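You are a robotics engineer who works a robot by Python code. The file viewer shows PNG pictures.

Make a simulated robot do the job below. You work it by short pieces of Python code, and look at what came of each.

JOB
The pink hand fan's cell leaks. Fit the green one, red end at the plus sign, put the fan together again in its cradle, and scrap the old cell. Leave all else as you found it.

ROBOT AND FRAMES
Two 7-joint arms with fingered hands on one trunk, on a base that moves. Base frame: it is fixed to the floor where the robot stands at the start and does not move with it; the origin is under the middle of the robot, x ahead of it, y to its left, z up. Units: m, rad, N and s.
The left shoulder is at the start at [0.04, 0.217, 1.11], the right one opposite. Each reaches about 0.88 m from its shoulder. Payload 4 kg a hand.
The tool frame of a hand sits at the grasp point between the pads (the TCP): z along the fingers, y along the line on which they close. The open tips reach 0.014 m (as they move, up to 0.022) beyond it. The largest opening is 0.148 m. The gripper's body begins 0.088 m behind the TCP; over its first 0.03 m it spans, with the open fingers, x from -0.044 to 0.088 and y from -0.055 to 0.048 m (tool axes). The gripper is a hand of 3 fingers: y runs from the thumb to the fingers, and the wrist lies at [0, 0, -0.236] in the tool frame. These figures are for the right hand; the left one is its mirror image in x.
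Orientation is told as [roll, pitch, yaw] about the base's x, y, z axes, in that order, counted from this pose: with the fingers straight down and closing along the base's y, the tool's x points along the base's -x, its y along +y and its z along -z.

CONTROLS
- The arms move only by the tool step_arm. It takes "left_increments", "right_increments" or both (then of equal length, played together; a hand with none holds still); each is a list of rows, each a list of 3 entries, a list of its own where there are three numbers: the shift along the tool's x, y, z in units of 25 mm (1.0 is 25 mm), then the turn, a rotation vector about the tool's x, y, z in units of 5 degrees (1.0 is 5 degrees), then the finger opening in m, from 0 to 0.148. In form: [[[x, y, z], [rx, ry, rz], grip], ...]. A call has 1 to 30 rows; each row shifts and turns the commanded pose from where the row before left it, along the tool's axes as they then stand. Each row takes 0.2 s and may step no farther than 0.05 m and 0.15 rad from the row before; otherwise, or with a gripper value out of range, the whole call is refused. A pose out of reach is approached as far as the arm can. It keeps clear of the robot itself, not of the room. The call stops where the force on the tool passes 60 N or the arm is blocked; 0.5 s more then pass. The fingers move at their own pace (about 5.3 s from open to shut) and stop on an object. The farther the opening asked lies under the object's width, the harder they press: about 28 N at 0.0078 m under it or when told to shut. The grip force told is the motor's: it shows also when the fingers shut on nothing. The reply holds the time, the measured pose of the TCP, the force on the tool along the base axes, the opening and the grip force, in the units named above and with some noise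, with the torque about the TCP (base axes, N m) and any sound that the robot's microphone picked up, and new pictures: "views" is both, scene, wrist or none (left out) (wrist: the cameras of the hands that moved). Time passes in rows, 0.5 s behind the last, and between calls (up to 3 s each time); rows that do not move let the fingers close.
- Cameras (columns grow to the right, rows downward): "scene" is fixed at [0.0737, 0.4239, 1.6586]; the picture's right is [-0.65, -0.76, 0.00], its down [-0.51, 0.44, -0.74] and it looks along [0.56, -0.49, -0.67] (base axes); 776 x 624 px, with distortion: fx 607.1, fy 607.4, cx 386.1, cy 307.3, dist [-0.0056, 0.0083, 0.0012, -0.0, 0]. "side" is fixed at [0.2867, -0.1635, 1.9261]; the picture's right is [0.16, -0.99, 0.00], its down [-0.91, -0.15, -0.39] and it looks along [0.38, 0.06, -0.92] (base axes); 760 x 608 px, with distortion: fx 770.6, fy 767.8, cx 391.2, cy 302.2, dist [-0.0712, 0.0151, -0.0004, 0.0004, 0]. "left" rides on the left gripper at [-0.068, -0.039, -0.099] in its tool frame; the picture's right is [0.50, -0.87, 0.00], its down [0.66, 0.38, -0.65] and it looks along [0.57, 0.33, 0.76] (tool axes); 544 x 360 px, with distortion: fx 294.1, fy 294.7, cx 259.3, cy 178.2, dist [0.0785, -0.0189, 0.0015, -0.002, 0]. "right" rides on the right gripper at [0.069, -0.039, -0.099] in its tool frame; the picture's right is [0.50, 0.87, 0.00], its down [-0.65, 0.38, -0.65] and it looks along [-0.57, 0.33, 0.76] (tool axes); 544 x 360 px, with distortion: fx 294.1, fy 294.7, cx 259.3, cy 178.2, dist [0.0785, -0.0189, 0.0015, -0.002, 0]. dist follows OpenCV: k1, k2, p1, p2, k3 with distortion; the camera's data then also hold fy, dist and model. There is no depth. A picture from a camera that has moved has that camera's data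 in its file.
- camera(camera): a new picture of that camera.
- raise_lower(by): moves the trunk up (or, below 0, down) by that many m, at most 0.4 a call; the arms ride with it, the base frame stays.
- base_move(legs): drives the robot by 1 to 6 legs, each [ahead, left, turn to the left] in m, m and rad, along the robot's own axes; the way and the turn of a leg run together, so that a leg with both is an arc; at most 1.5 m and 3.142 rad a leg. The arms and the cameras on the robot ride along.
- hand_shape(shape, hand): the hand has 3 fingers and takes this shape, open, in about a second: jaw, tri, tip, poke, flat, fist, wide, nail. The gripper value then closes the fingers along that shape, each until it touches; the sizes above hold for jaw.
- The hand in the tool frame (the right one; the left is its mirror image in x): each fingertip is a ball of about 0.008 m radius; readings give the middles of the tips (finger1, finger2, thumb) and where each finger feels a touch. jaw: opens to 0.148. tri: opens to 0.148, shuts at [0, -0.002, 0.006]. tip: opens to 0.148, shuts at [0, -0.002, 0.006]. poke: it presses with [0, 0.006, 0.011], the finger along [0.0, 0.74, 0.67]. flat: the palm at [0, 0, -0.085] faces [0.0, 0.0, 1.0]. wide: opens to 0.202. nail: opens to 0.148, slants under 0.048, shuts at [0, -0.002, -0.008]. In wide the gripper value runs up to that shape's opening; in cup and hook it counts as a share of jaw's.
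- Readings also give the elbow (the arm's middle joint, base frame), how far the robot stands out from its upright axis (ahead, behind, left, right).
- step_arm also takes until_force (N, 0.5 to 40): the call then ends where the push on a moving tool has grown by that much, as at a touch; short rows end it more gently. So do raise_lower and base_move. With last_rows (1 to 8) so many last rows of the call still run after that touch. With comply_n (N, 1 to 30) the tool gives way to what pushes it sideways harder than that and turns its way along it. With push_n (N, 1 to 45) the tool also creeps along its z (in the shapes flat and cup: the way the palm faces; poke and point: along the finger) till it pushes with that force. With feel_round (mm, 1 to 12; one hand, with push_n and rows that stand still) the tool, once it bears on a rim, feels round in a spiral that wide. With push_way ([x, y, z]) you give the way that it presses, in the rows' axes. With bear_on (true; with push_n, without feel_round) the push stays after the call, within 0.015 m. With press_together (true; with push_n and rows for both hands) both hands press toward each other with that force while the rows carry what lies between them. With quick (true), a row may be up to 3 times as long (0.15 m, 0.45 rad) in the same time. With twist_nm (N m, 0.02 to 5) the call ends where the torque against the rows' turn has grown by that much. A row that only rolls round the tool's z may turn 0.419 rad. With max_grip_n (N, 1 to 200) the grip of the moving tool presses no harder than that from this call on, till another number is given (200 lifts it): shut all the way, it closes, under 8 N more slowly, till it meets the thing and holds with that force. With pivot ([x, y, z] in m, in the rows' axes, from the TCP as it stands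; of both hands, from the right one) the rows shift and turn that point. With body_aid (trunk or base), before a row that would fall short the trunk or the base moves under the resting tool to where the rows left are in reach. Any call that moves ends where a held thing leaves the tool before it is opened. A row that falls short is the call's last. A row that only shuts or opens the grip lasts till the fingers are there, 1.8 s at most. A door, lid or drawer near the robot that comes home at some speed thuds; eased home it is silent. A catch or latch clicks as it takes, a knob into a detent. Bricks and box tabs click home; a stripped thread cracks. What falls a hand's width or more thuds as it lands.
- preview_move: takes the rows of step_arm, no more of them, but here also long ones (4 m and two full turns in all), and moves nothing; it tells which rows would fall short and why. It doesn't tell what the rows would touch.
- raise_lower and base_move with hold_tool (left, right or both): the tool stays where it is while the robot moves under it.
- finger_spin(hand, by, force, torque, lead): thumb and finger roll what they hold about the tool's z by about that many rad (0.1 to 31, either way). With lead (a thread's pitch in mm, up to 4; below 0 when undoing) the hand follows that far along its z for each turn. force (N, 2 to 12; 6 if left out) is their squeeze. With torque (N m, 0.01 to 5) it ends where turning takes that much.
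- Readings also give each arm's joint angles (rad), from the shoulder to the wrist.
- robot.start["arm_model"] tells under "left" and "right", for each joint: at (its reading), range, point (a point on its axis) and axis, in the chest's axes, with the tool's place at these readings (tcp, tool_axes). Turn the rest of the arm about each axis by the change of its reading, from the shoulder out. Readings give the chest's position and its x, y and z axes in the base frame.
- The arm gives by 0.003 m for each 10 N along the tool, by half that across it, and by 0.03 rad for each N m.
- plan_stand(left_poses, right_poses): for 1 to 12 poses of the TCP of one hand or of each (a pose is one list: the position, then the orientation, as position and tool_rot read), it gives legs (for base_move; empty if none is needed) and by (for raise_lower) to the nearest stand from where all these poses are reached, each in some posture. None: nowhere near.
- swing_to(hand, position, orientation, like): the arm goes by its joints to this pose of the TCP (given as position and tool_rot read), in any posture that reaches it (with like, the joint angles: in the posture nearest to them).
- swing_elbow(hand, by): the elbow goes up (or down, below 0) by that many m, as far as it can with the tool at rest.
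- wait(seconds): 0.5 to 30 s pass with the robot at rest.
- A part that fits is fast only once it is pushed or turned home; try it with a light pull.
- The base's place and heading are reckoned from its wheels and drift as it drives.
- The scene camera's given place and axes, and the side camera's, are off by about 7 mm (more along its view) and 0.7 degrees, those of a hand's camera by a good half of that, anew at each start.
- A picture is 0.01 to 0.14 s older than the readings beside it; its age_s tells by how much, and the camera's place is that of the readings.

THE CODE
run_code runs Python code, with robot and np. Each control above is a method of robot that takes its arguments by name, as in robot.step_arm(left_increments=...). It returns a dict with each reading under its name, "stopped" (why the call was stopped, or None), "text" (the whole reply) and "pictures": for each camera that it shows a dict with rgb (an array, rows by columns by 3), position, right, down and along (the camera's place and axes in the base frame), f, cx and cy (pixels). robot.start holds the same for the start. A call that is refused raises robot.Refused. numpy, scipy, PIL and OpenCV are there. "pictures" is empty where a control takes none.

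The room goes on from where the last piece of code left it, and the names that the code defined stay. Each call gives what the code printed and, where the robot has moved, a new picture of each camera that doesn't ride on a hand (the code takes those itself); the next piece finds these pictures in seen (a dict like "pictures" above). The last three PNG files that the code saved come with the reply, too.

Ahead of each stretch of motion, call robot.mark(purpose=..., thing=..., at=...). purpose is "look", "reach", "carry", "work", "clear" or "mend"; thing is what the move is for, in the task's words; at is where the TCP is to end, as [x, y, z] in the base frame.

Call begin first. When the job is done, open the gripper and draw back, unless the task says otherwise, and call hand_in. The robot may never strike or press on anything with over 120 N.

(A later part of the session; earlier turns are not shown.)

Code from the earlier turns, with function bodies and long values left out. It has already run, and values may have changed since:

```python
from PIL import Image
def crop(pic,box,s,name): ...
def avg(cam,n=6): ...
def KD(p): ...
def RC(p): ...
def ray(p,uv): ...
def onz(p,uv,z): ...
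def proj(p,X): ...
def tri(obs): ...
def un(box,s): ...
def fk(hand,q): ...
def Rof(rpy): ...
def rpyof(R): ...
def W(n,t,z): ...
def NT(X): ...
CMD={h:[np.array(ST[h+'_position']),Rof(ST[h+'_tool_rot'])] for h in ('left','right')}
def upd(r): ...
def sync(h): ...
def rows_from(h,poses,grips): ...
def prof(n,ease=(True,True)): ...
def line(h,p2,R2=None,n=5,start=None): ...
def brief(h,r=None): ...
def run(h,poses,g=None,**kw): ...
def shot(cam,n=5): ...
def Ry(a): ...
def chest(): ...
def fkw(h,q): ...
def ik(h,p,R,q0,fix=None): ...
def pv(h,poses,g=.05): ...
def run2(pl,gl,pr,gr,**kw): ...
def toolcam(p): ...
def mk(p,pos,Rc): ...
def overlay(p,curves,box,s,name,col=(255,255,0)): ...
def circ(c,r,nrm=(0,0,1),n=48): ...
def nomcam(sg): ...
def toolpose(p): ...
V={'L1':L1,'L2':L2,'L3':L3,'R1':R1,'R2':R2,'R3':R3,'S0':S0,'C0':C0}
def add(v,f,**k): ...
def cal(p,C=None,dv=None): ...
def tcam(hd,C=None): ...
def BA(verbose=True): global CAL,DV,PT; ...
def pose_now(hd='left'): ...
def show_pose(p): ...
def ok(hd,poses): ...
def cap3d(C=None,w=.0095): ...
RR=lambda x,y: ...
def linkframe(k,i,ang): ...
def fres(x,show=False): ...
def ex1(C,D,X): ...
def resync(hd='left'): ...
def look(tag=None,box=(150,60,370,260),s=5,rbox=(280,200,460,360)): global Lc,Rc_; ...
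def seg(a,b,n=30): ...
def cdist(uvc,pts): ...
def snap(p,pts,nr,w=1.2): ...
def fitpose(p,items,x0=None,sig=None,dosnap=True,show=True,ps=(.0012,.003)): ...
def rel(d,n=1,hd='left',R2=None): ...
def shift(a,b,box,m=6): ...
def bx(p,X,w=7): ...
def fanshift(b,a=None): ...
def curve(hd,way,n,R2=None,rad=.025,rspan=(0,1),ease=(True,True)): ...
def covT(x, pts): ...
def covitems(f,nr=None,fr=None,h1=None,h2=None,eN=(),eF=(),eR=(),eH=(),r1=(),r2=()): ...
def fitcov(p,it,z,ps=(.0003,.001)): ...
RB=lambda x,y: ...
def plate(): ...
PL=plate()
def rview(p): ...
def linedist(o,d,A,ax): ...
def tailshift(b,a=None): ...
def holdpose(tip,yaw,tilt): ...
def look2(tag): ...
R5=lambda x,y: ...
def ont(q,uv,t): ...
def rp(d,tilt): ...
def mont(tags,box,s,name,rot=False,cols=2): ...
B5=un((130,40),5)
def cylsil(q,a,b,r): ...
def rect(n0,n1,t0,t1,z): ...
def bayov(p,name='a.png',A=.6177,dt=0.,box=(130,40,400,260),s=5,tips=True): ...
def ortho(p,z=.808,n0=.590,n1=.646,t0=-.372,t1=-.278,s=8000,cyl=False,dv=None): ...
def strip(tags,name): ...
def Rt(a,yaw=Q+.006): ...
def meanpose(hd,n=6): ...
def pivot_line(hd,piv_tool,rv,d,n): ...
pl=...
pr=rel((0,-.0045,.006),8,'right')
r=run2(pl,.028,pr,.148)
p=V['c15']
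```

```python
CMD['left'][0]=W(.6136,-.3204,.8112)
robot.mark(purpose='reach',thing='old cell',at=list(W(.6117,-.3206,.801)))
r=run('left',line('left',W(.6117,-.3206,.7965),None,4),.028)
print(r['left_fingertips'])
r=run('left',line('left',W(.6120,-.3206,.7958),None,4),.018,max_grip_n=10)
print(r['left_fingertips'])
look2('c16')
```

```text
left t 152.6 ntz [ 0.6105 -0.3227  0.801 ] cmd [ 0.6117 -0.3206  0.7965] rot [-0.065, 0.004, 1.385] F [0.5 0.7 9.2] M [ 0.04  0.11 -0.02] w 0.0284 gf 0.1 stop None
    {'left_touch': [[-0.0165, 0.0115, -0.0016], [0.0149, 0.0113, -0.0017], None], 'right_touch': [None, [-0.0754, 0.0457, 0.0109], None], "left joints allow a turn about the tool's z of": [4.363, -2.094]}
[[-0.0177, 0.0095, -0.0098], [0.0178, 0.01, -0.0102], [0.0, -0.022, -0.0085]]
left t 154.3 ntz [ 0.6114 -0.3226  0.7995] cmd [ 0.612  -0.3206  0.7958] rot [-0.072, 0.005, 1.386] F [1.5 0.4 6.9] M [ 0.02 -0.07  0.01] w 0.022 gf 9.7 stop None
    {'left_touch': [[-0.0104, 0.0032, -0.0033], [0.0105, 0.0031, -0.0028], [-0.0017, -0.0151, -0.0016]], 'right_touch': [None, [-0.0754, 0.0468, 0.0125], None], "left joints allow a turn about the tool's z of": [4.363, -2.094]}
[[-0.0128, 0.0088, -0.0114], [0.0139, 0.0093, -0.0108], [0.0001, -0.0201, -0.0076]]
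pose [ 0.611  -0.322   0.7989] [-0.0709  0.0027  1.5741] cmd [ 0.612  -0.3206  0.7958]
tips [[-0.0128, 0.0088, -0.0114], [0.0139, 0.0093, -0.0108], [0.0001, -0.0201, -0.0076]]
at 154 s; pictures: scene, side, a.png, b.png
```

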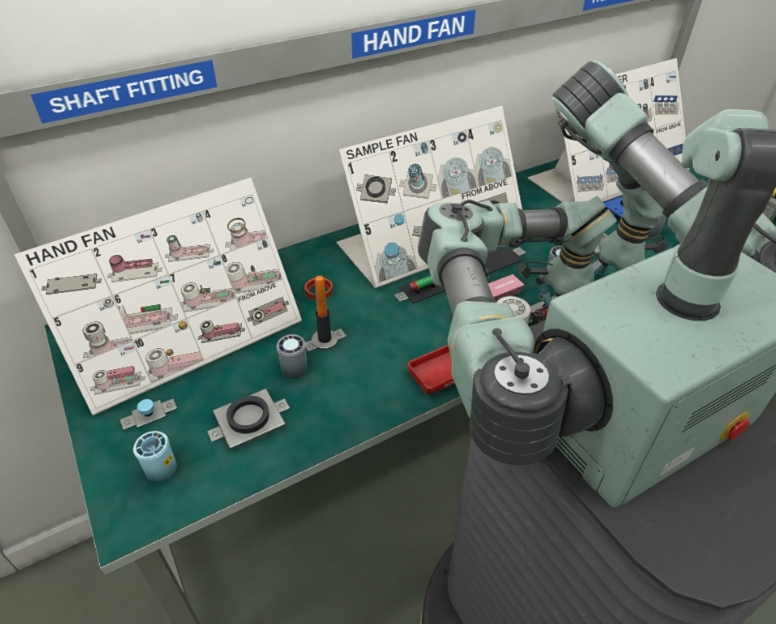

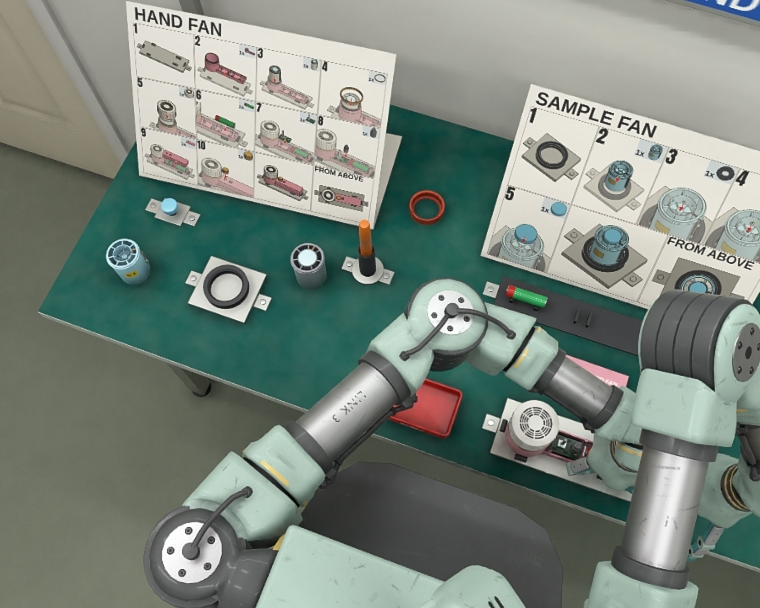

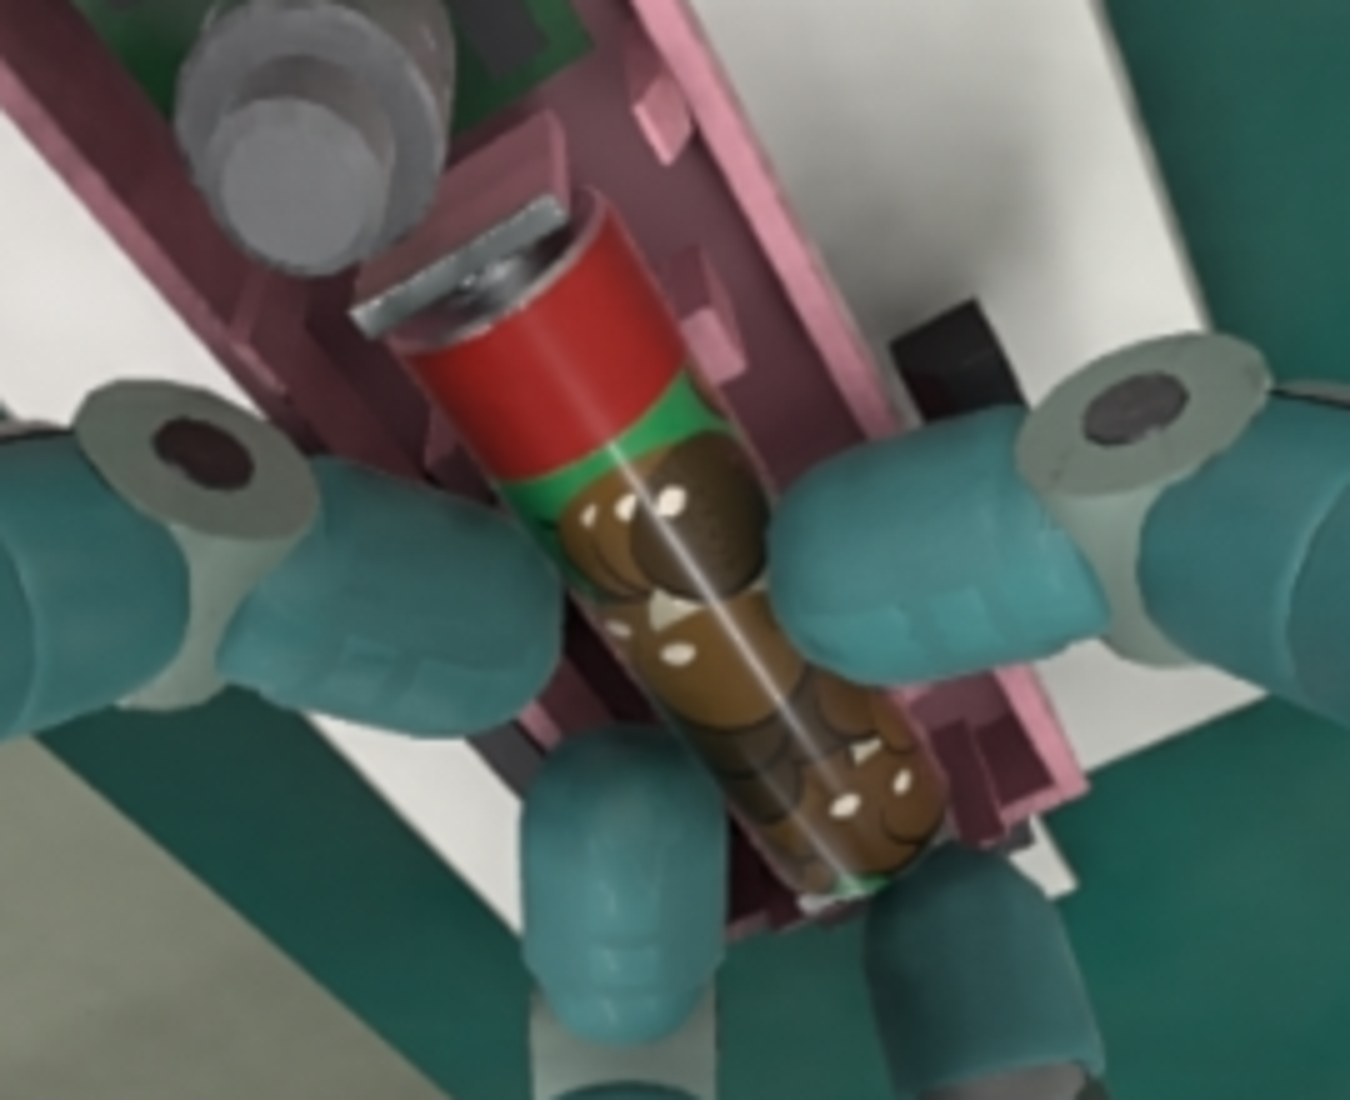

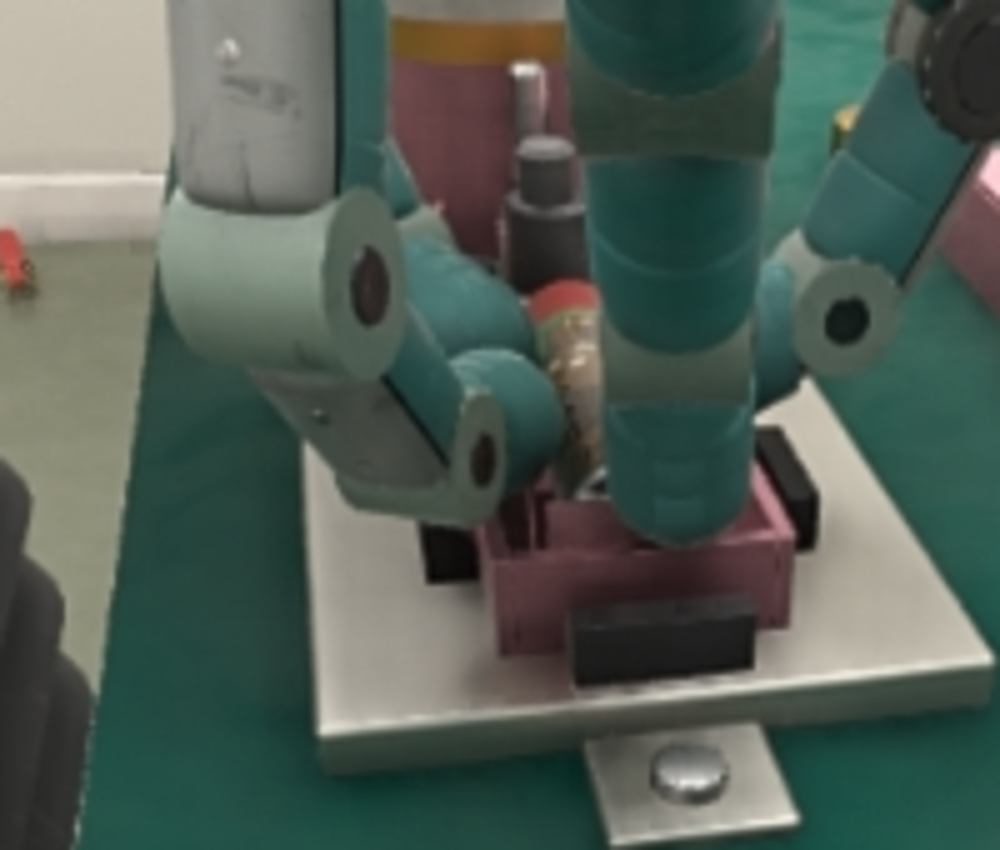

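```python
robot.mark(purpose='work',thing='old cell',at=list(W(.6118,-.321,.815)))
pl=line('left',W(.6119,-.3208,.7965),Rt(-.14),3);pl+=line('left',W(.6118,-.321,.8015),Rt(-.145),3,start=pl[-1])
r=run('left',ok('left',pl),.018)
print(r['left_fingertips'])
look2('c17')
```

```text
left t 156.1 ntz [ 0.6114 -0.3221  0.8043] cmd [ 0.6118 -0.321   0.8015] rot [-0.141, 0.002, 1.386] F [ 2.5 -0.2  2.5] M [-0.01 -0.   -0.01] w 0.0177 gf 3.7 stop None
    {'left_touch': [[-0.0066, -0.0003, -0.0052], [0.0066, -0.0001, -0.0033], [-0.0029, -0.013, 0.0005]], 'right_touch': [None, [-0.0749, 0.0471, 0.011], None], "left joints allow a turn about the tool's z of": [4.538, -1.92]}
[[-0.0104, 0.0069, -0.0119], [0.01, 0.0065, -0.0107], [0.0003, -0.0179, -0.0087]]
pose [ 0.6132 -0.3231  0.8031] [-0.1426  0.0036  1.573 ] cmd [ 0.6118 -0.321   0.8015]
tips [[-0.0104, 0.0069, -0.0119], [0.01, 0.0065, -0.0107], [0.0003, -0.0179, -0.0087]]
at 156 s; pictures: scene, side, a.png, b.png
```

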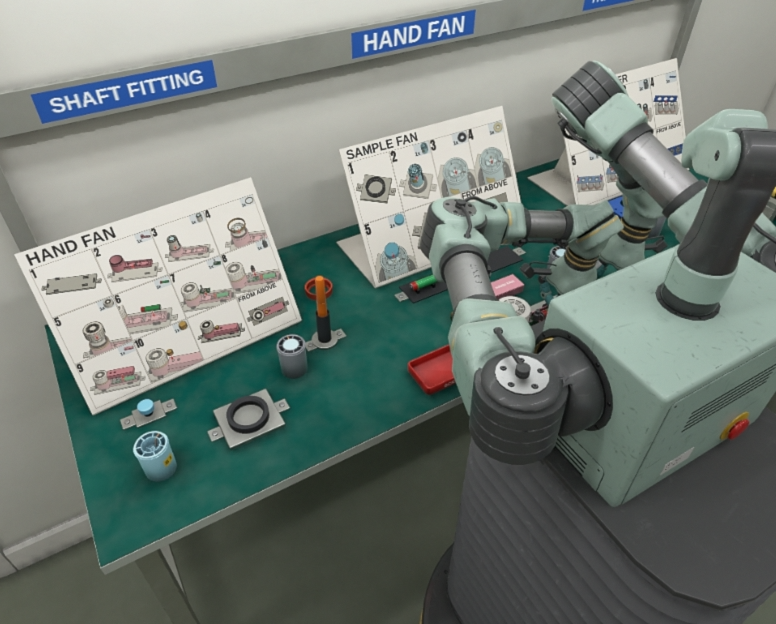

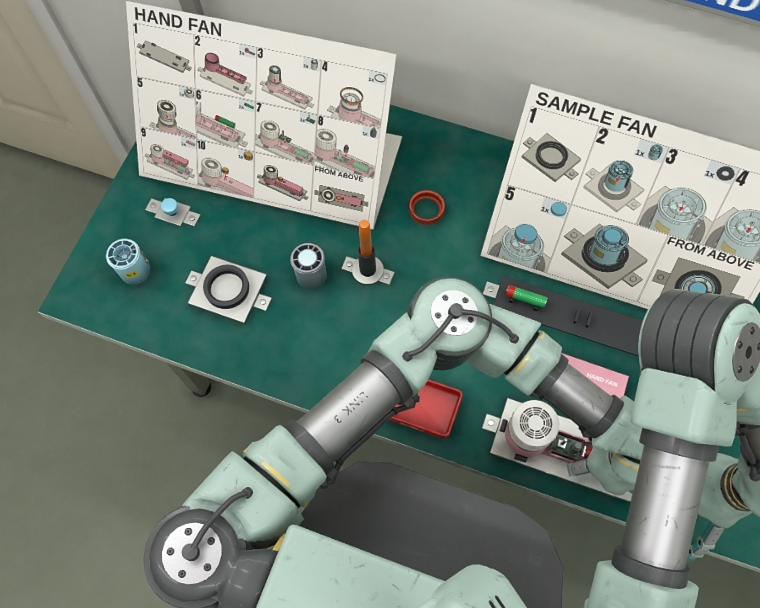

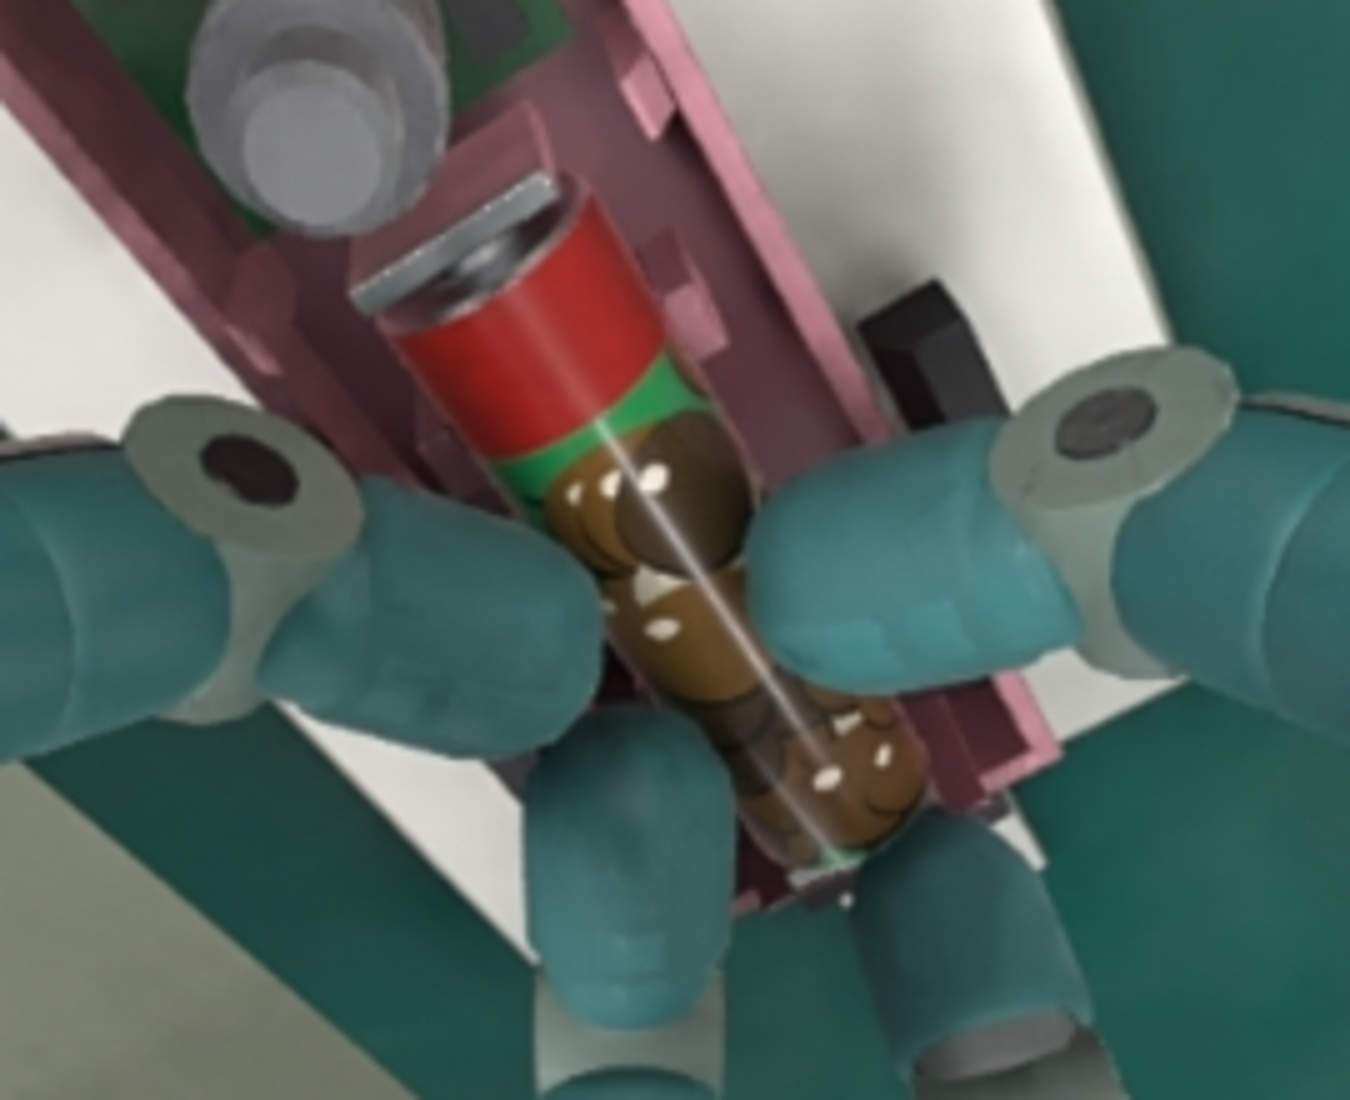

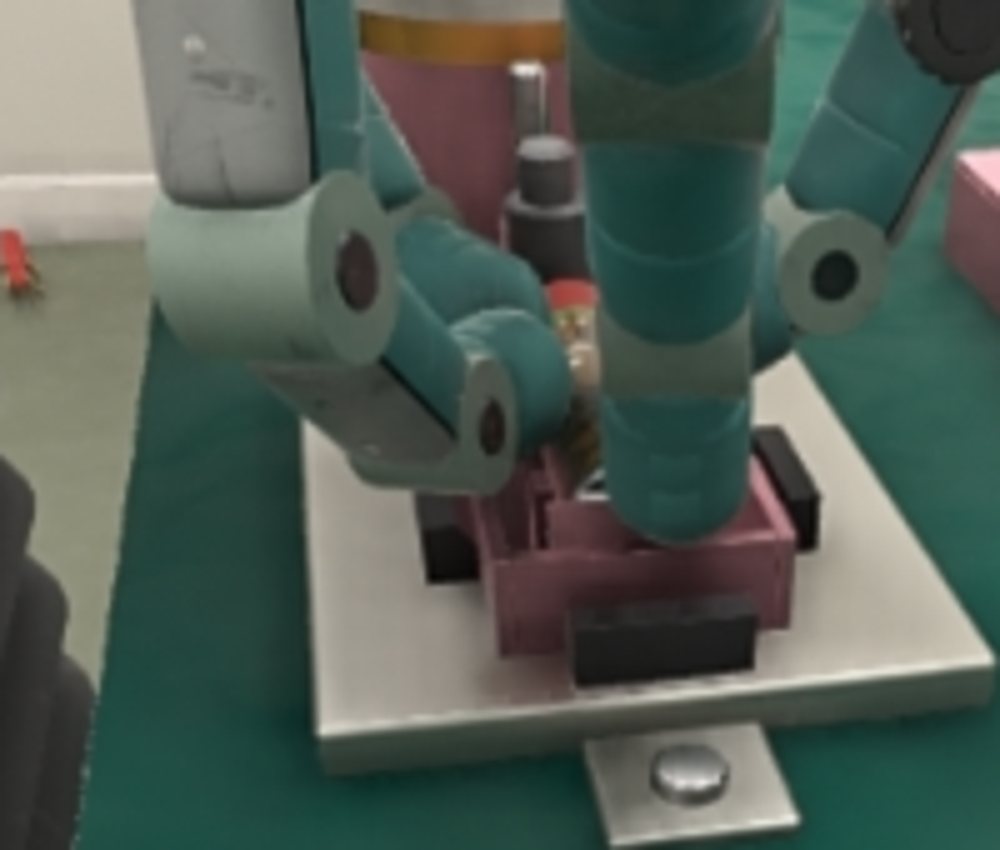

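```python
robot.mark(purpose='mend',thing='old cell',at=list(W(.6076,-.321,.800)))
pl=line('left',W(.6080,-.321,.8035),Rt(-.03),4);pl+=line('left',W(.6078,-.321,.7995),None,2,start=pl[-1])
r=run('left',ok('left',pl),.033)
print(r['left_fingertips'])
pl=line('left',W(.6080,-.321,.7950),None,5);pl+=[pl[-1]]*3
r=run('left',pl,.002,max_grip_n=8)
print(r['left_fingertips'])
look2('c18')
```

```text
left t 157.7 ntz [ 0.6063 -0.3225  0.8025] cmd [ 0.6078 -0.321   0.7995] rot [-0.03, 0.002, 1.389] F [ 0.2 -0.4  1.9] M [-0.    0.01 -0.01] w 0.0323 gf 0.0 stop None
    {'left_touch': [[-0.0176, 0.0086, -0.0004], [0.0163, 0.0098, 0.0001], None], 'right_touch': [None, [-0.0754, 0.0462, 0.0123], None], "left joints allow a turn about the tool's z of": [4.363, -2.094]}
[[-0.0212, 0.0125, -0.0082], [0.0207, 0.0119, -0.0079], [0.0, -0.0251, -0.0078]]
left t 161.3 ntz [ 0.6082 -0.3238  0.8012] cmd [ 0.608 -0.321  0.795] rot [-0.033, 0.004, 1.388] F [ 0.2 -1.2 11.7] M [-0.   -0.15 -0.04] w 0.0131 gf 8.0 stop None
    {'left_mean force': [0.87, -1.16, 11.92], 'left_touch': [[-0.0029, 0.0007, -0.0035], [0.0036, 0.0029, -0.003], [-0.0011, -0.0188, -0.0009]], 'right_mean force': [1.58, -2.11, 7.76], 'right_touch': [None, [-0.076, 0.046, 0.0126], None], "left joints allow a turn about the tool's z of": [4.363, -2.094]}
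[[-0.0058, 0.0055, -0.0088], [0.0061, 0.0057, -0.0086], [-0.0004, -0.023, -0.0078]]
pose [ 0.6077 -0.323   0.8   ] [-0.0336  0.0031  1.5764] cmd [ 0.608 -0.321  0.795]
tips [[-0.0058, 0.0055, -0.0088], [0.0061, 0.0057, -0.0086], [-0.0004, -0.023, -0.0078]]
at 161 s; pictures: scene, side, a.png, b.png
```

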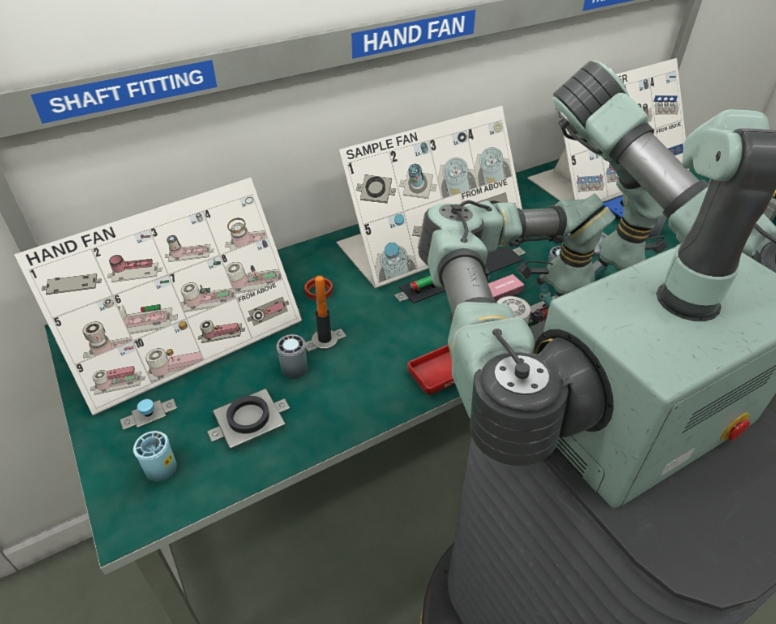

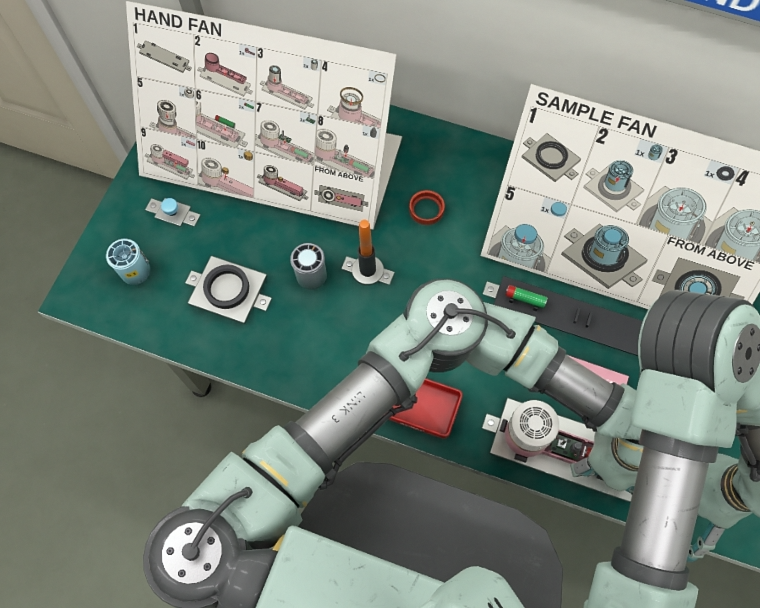

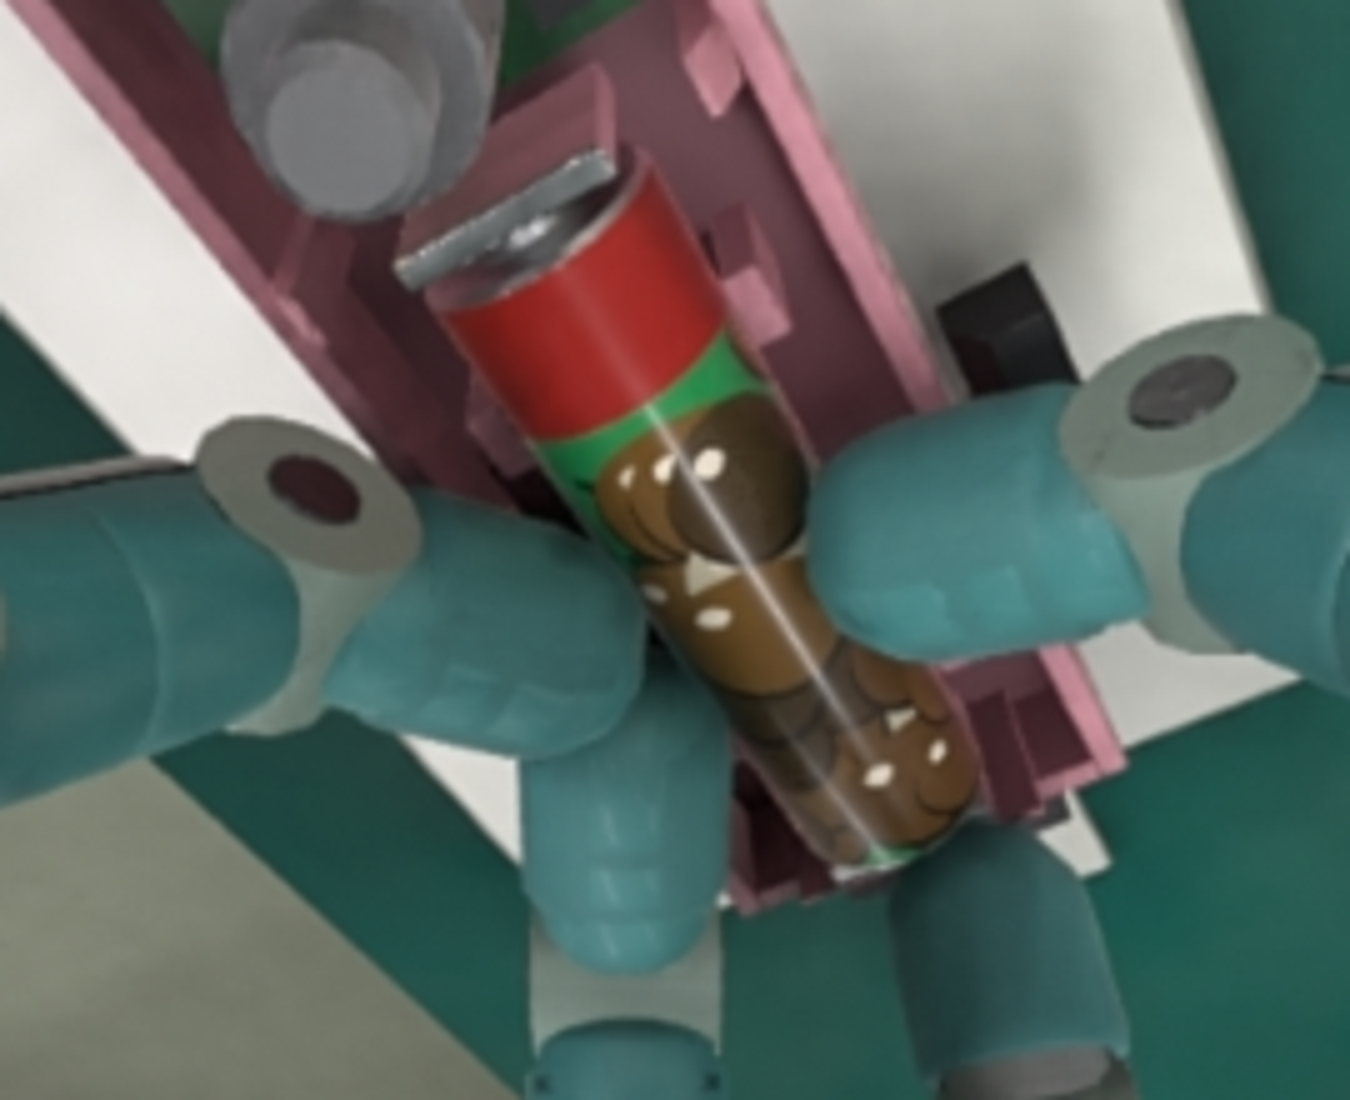

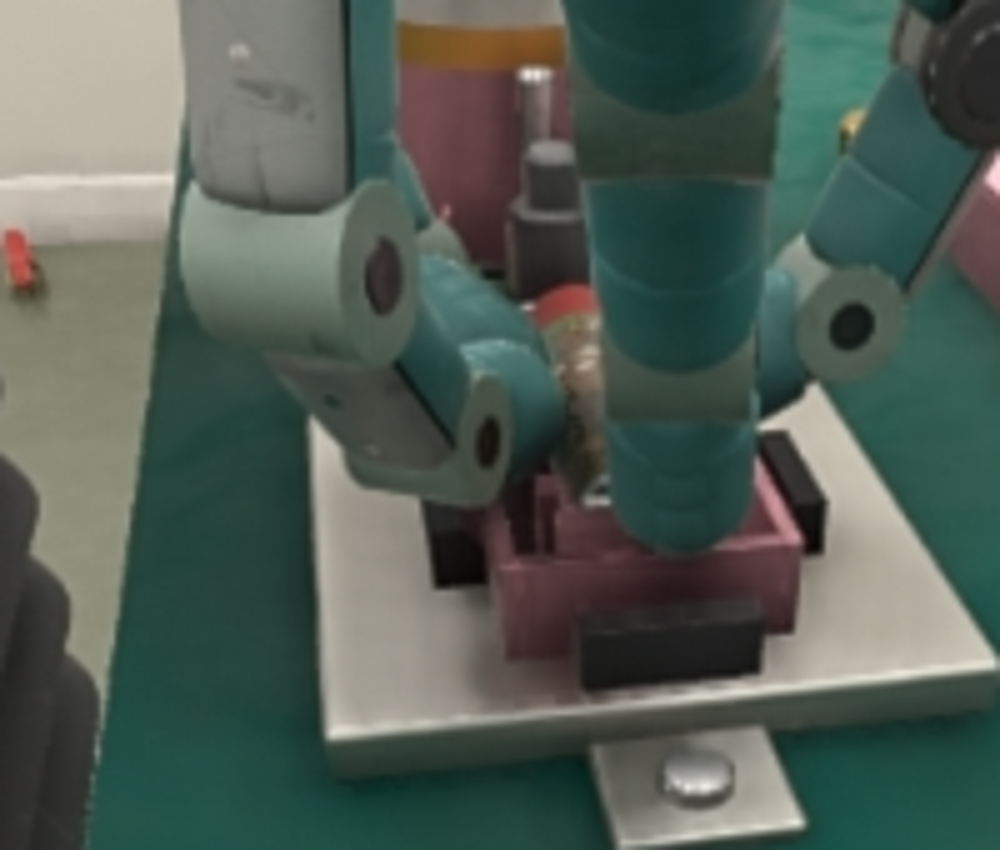

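```python
robot.mark(purpose='carry',thing='old cell',at=list(W(.608,-.322,.812)))
pl=[(W(.6080,-.3213,.7975),Rt(-.06)),(W(.6080,-.3218,.803),Rt(-.075)),(W(.6080,-.322,.809),Rt(-.075)),(W(.6080,-.322,.812),Rt(-.075))]
r=run('left',pl,.002)
print(r['left_fingertips'])
look2('c19')
```

```text
left t 163.1 ntz [ 0.6067 -0.3249  0.8133] cmd [ 0.608 -0.322  0.812] rot [-0.069, 0.003, 1.385] F [-0.7 -0.8  0.3] M [ 0.02 -0.01  0.02] w 0.0 gf 4.3 stop stopped in row 4 (left hand): the held thing left the tool; the commanded pose is now the measured one
    {'right_touch': [None, [-0.0739, 0.045, 0.0128], None], "left joints allow a turn about the tool's z of": [4.363, -2.094], 'stopped in row 4 (left hand)': 'the held thing left the tool; the commanded pose is now the measured one'}
[[-0.0063, 0.0034, -0.0056], [0.0061, 0.0034, -0.0061], [-0.0004, -0.008, -0.0067]]
pose [ 0.6068 -0.3234  0.8133] [-0.069   0.002   1.5746] cmd [ 0.608 -0.322  0.812]
tips [[-0.0063, 0.0034, -0.0056], [0.0061, 0.0034, -0.0061], [-0.0004, -0.008, -0.0067]]
at 163 s; pictures: scene, side, a.png, b.png
```

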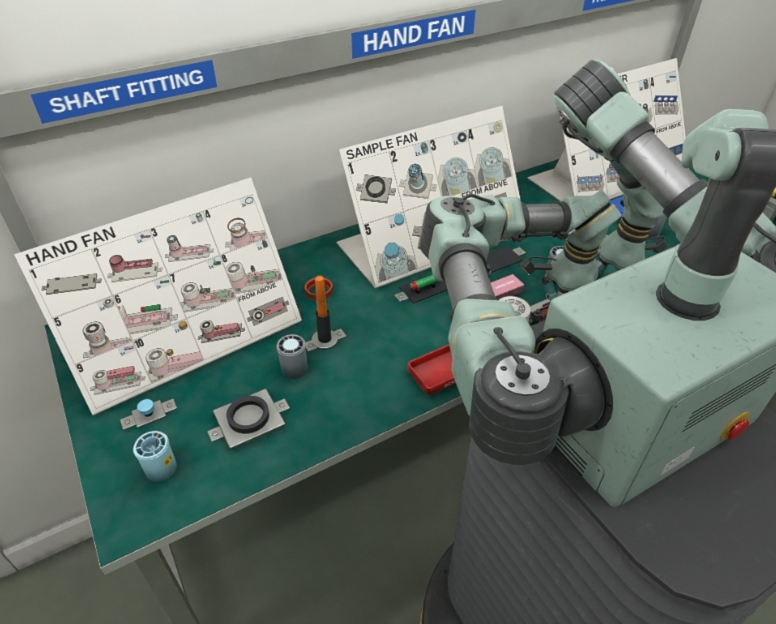

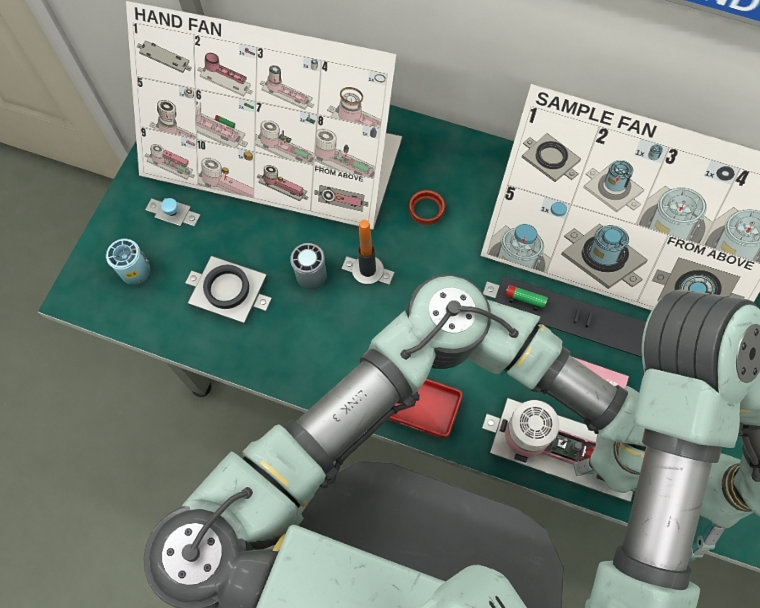

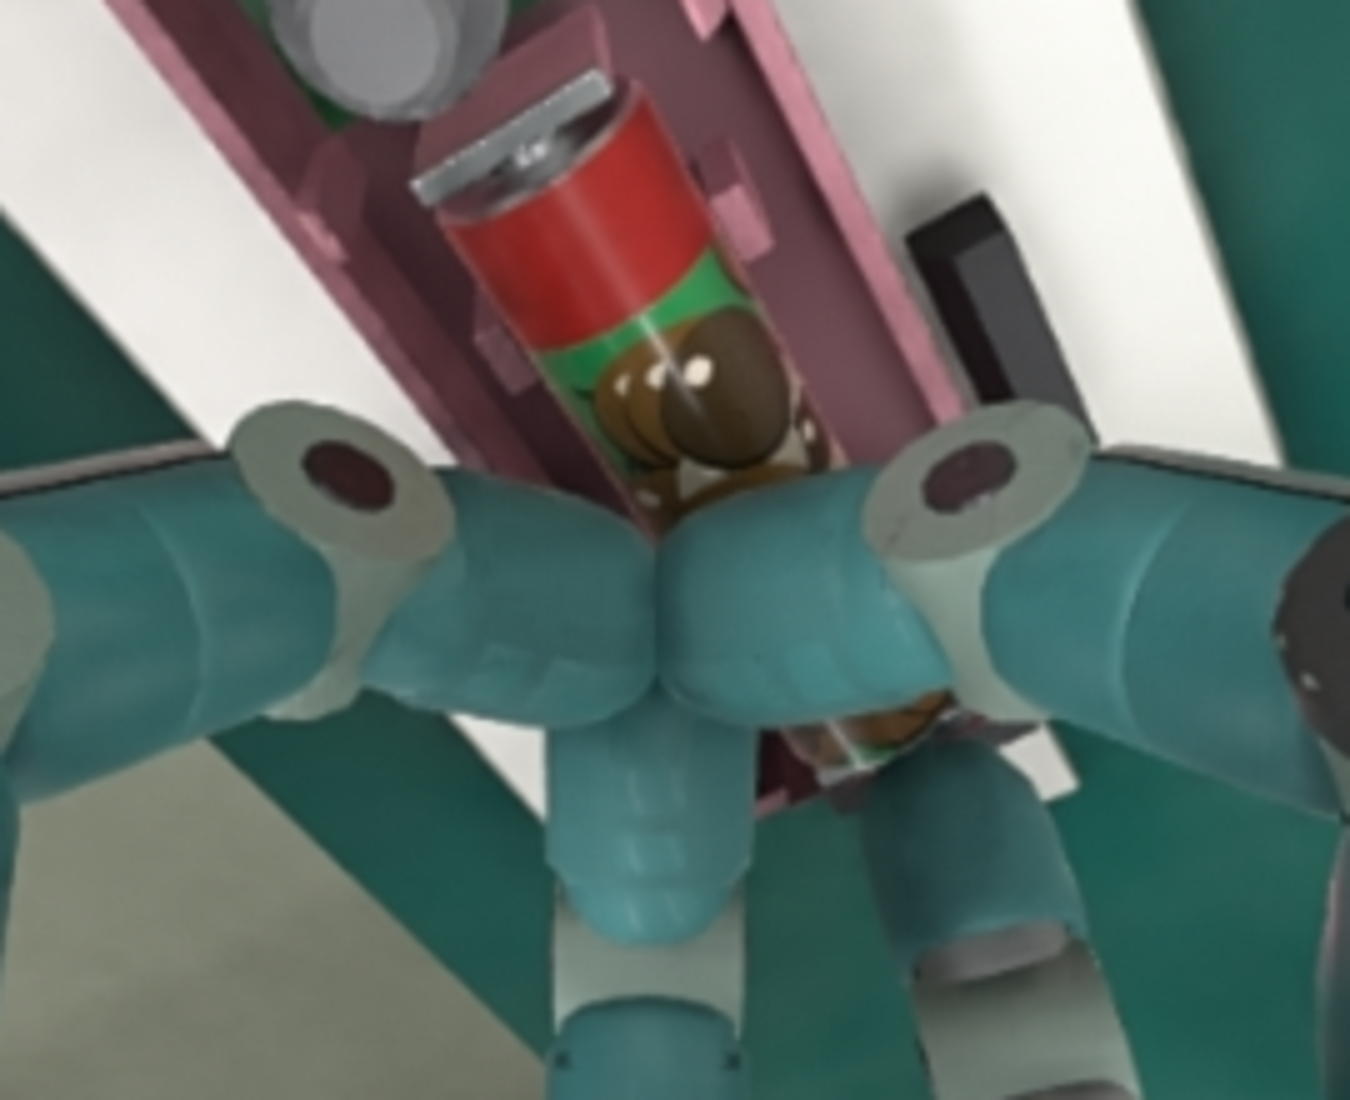

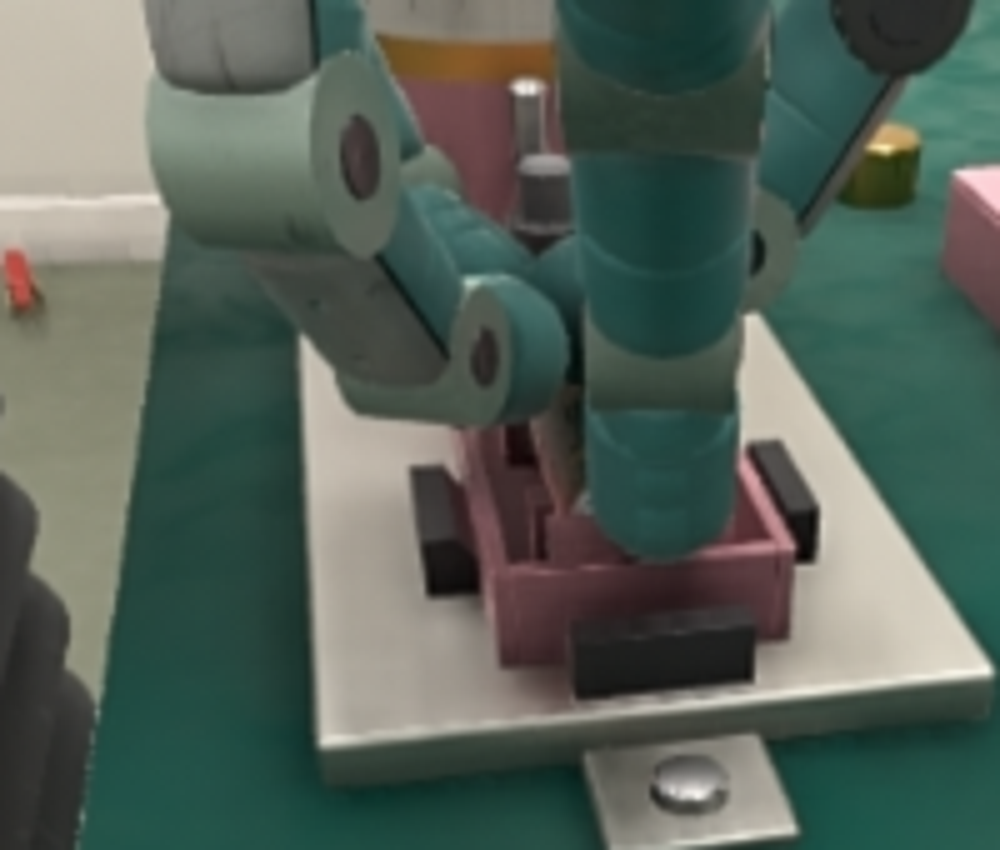

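```python
r_=robot.camera(camera='left');print(r_.keys());print(r_['text']);print({k:v for k,v in r_['pictures']['left'].items() if k!='rgb'})
strip(['c11','c12','c13','c14','c15','c16','c17','c18'],'a.png')
mont(['L21r','L25r'],(0,0,544,360),1.6,'b.png')
im=Image.fromarray(V['L30r']['rgb']).crop((260,210,360,310)).rotate(180); im.resize((1000,1000),Image.BICUBIC).save('c.png')
```

```text
dict_keys(['stopped', 'text', 'taken', 'pictures'])
taken
{'position': array([ 0.58  , -0.3697,  0.9146]), 'right': array([ 0.7578, -0.6497,  0.0608]), 'down': array([-0.5347, -0.565 ,  0.6284]), 'along': array([-0.3739, -0.5087, -0.7755]), 'f': 294.1, 'cx': 259.3, 'cy': 178.2, 'fy': 294.7, 'dist': array([ 0.0785, -0.0189,  0.0015, -0.002 ,  0.    ]), 'model': 'radial', 'age_s': 0.089}
at 163 s; pictures: a.png, b.png, c.png
```

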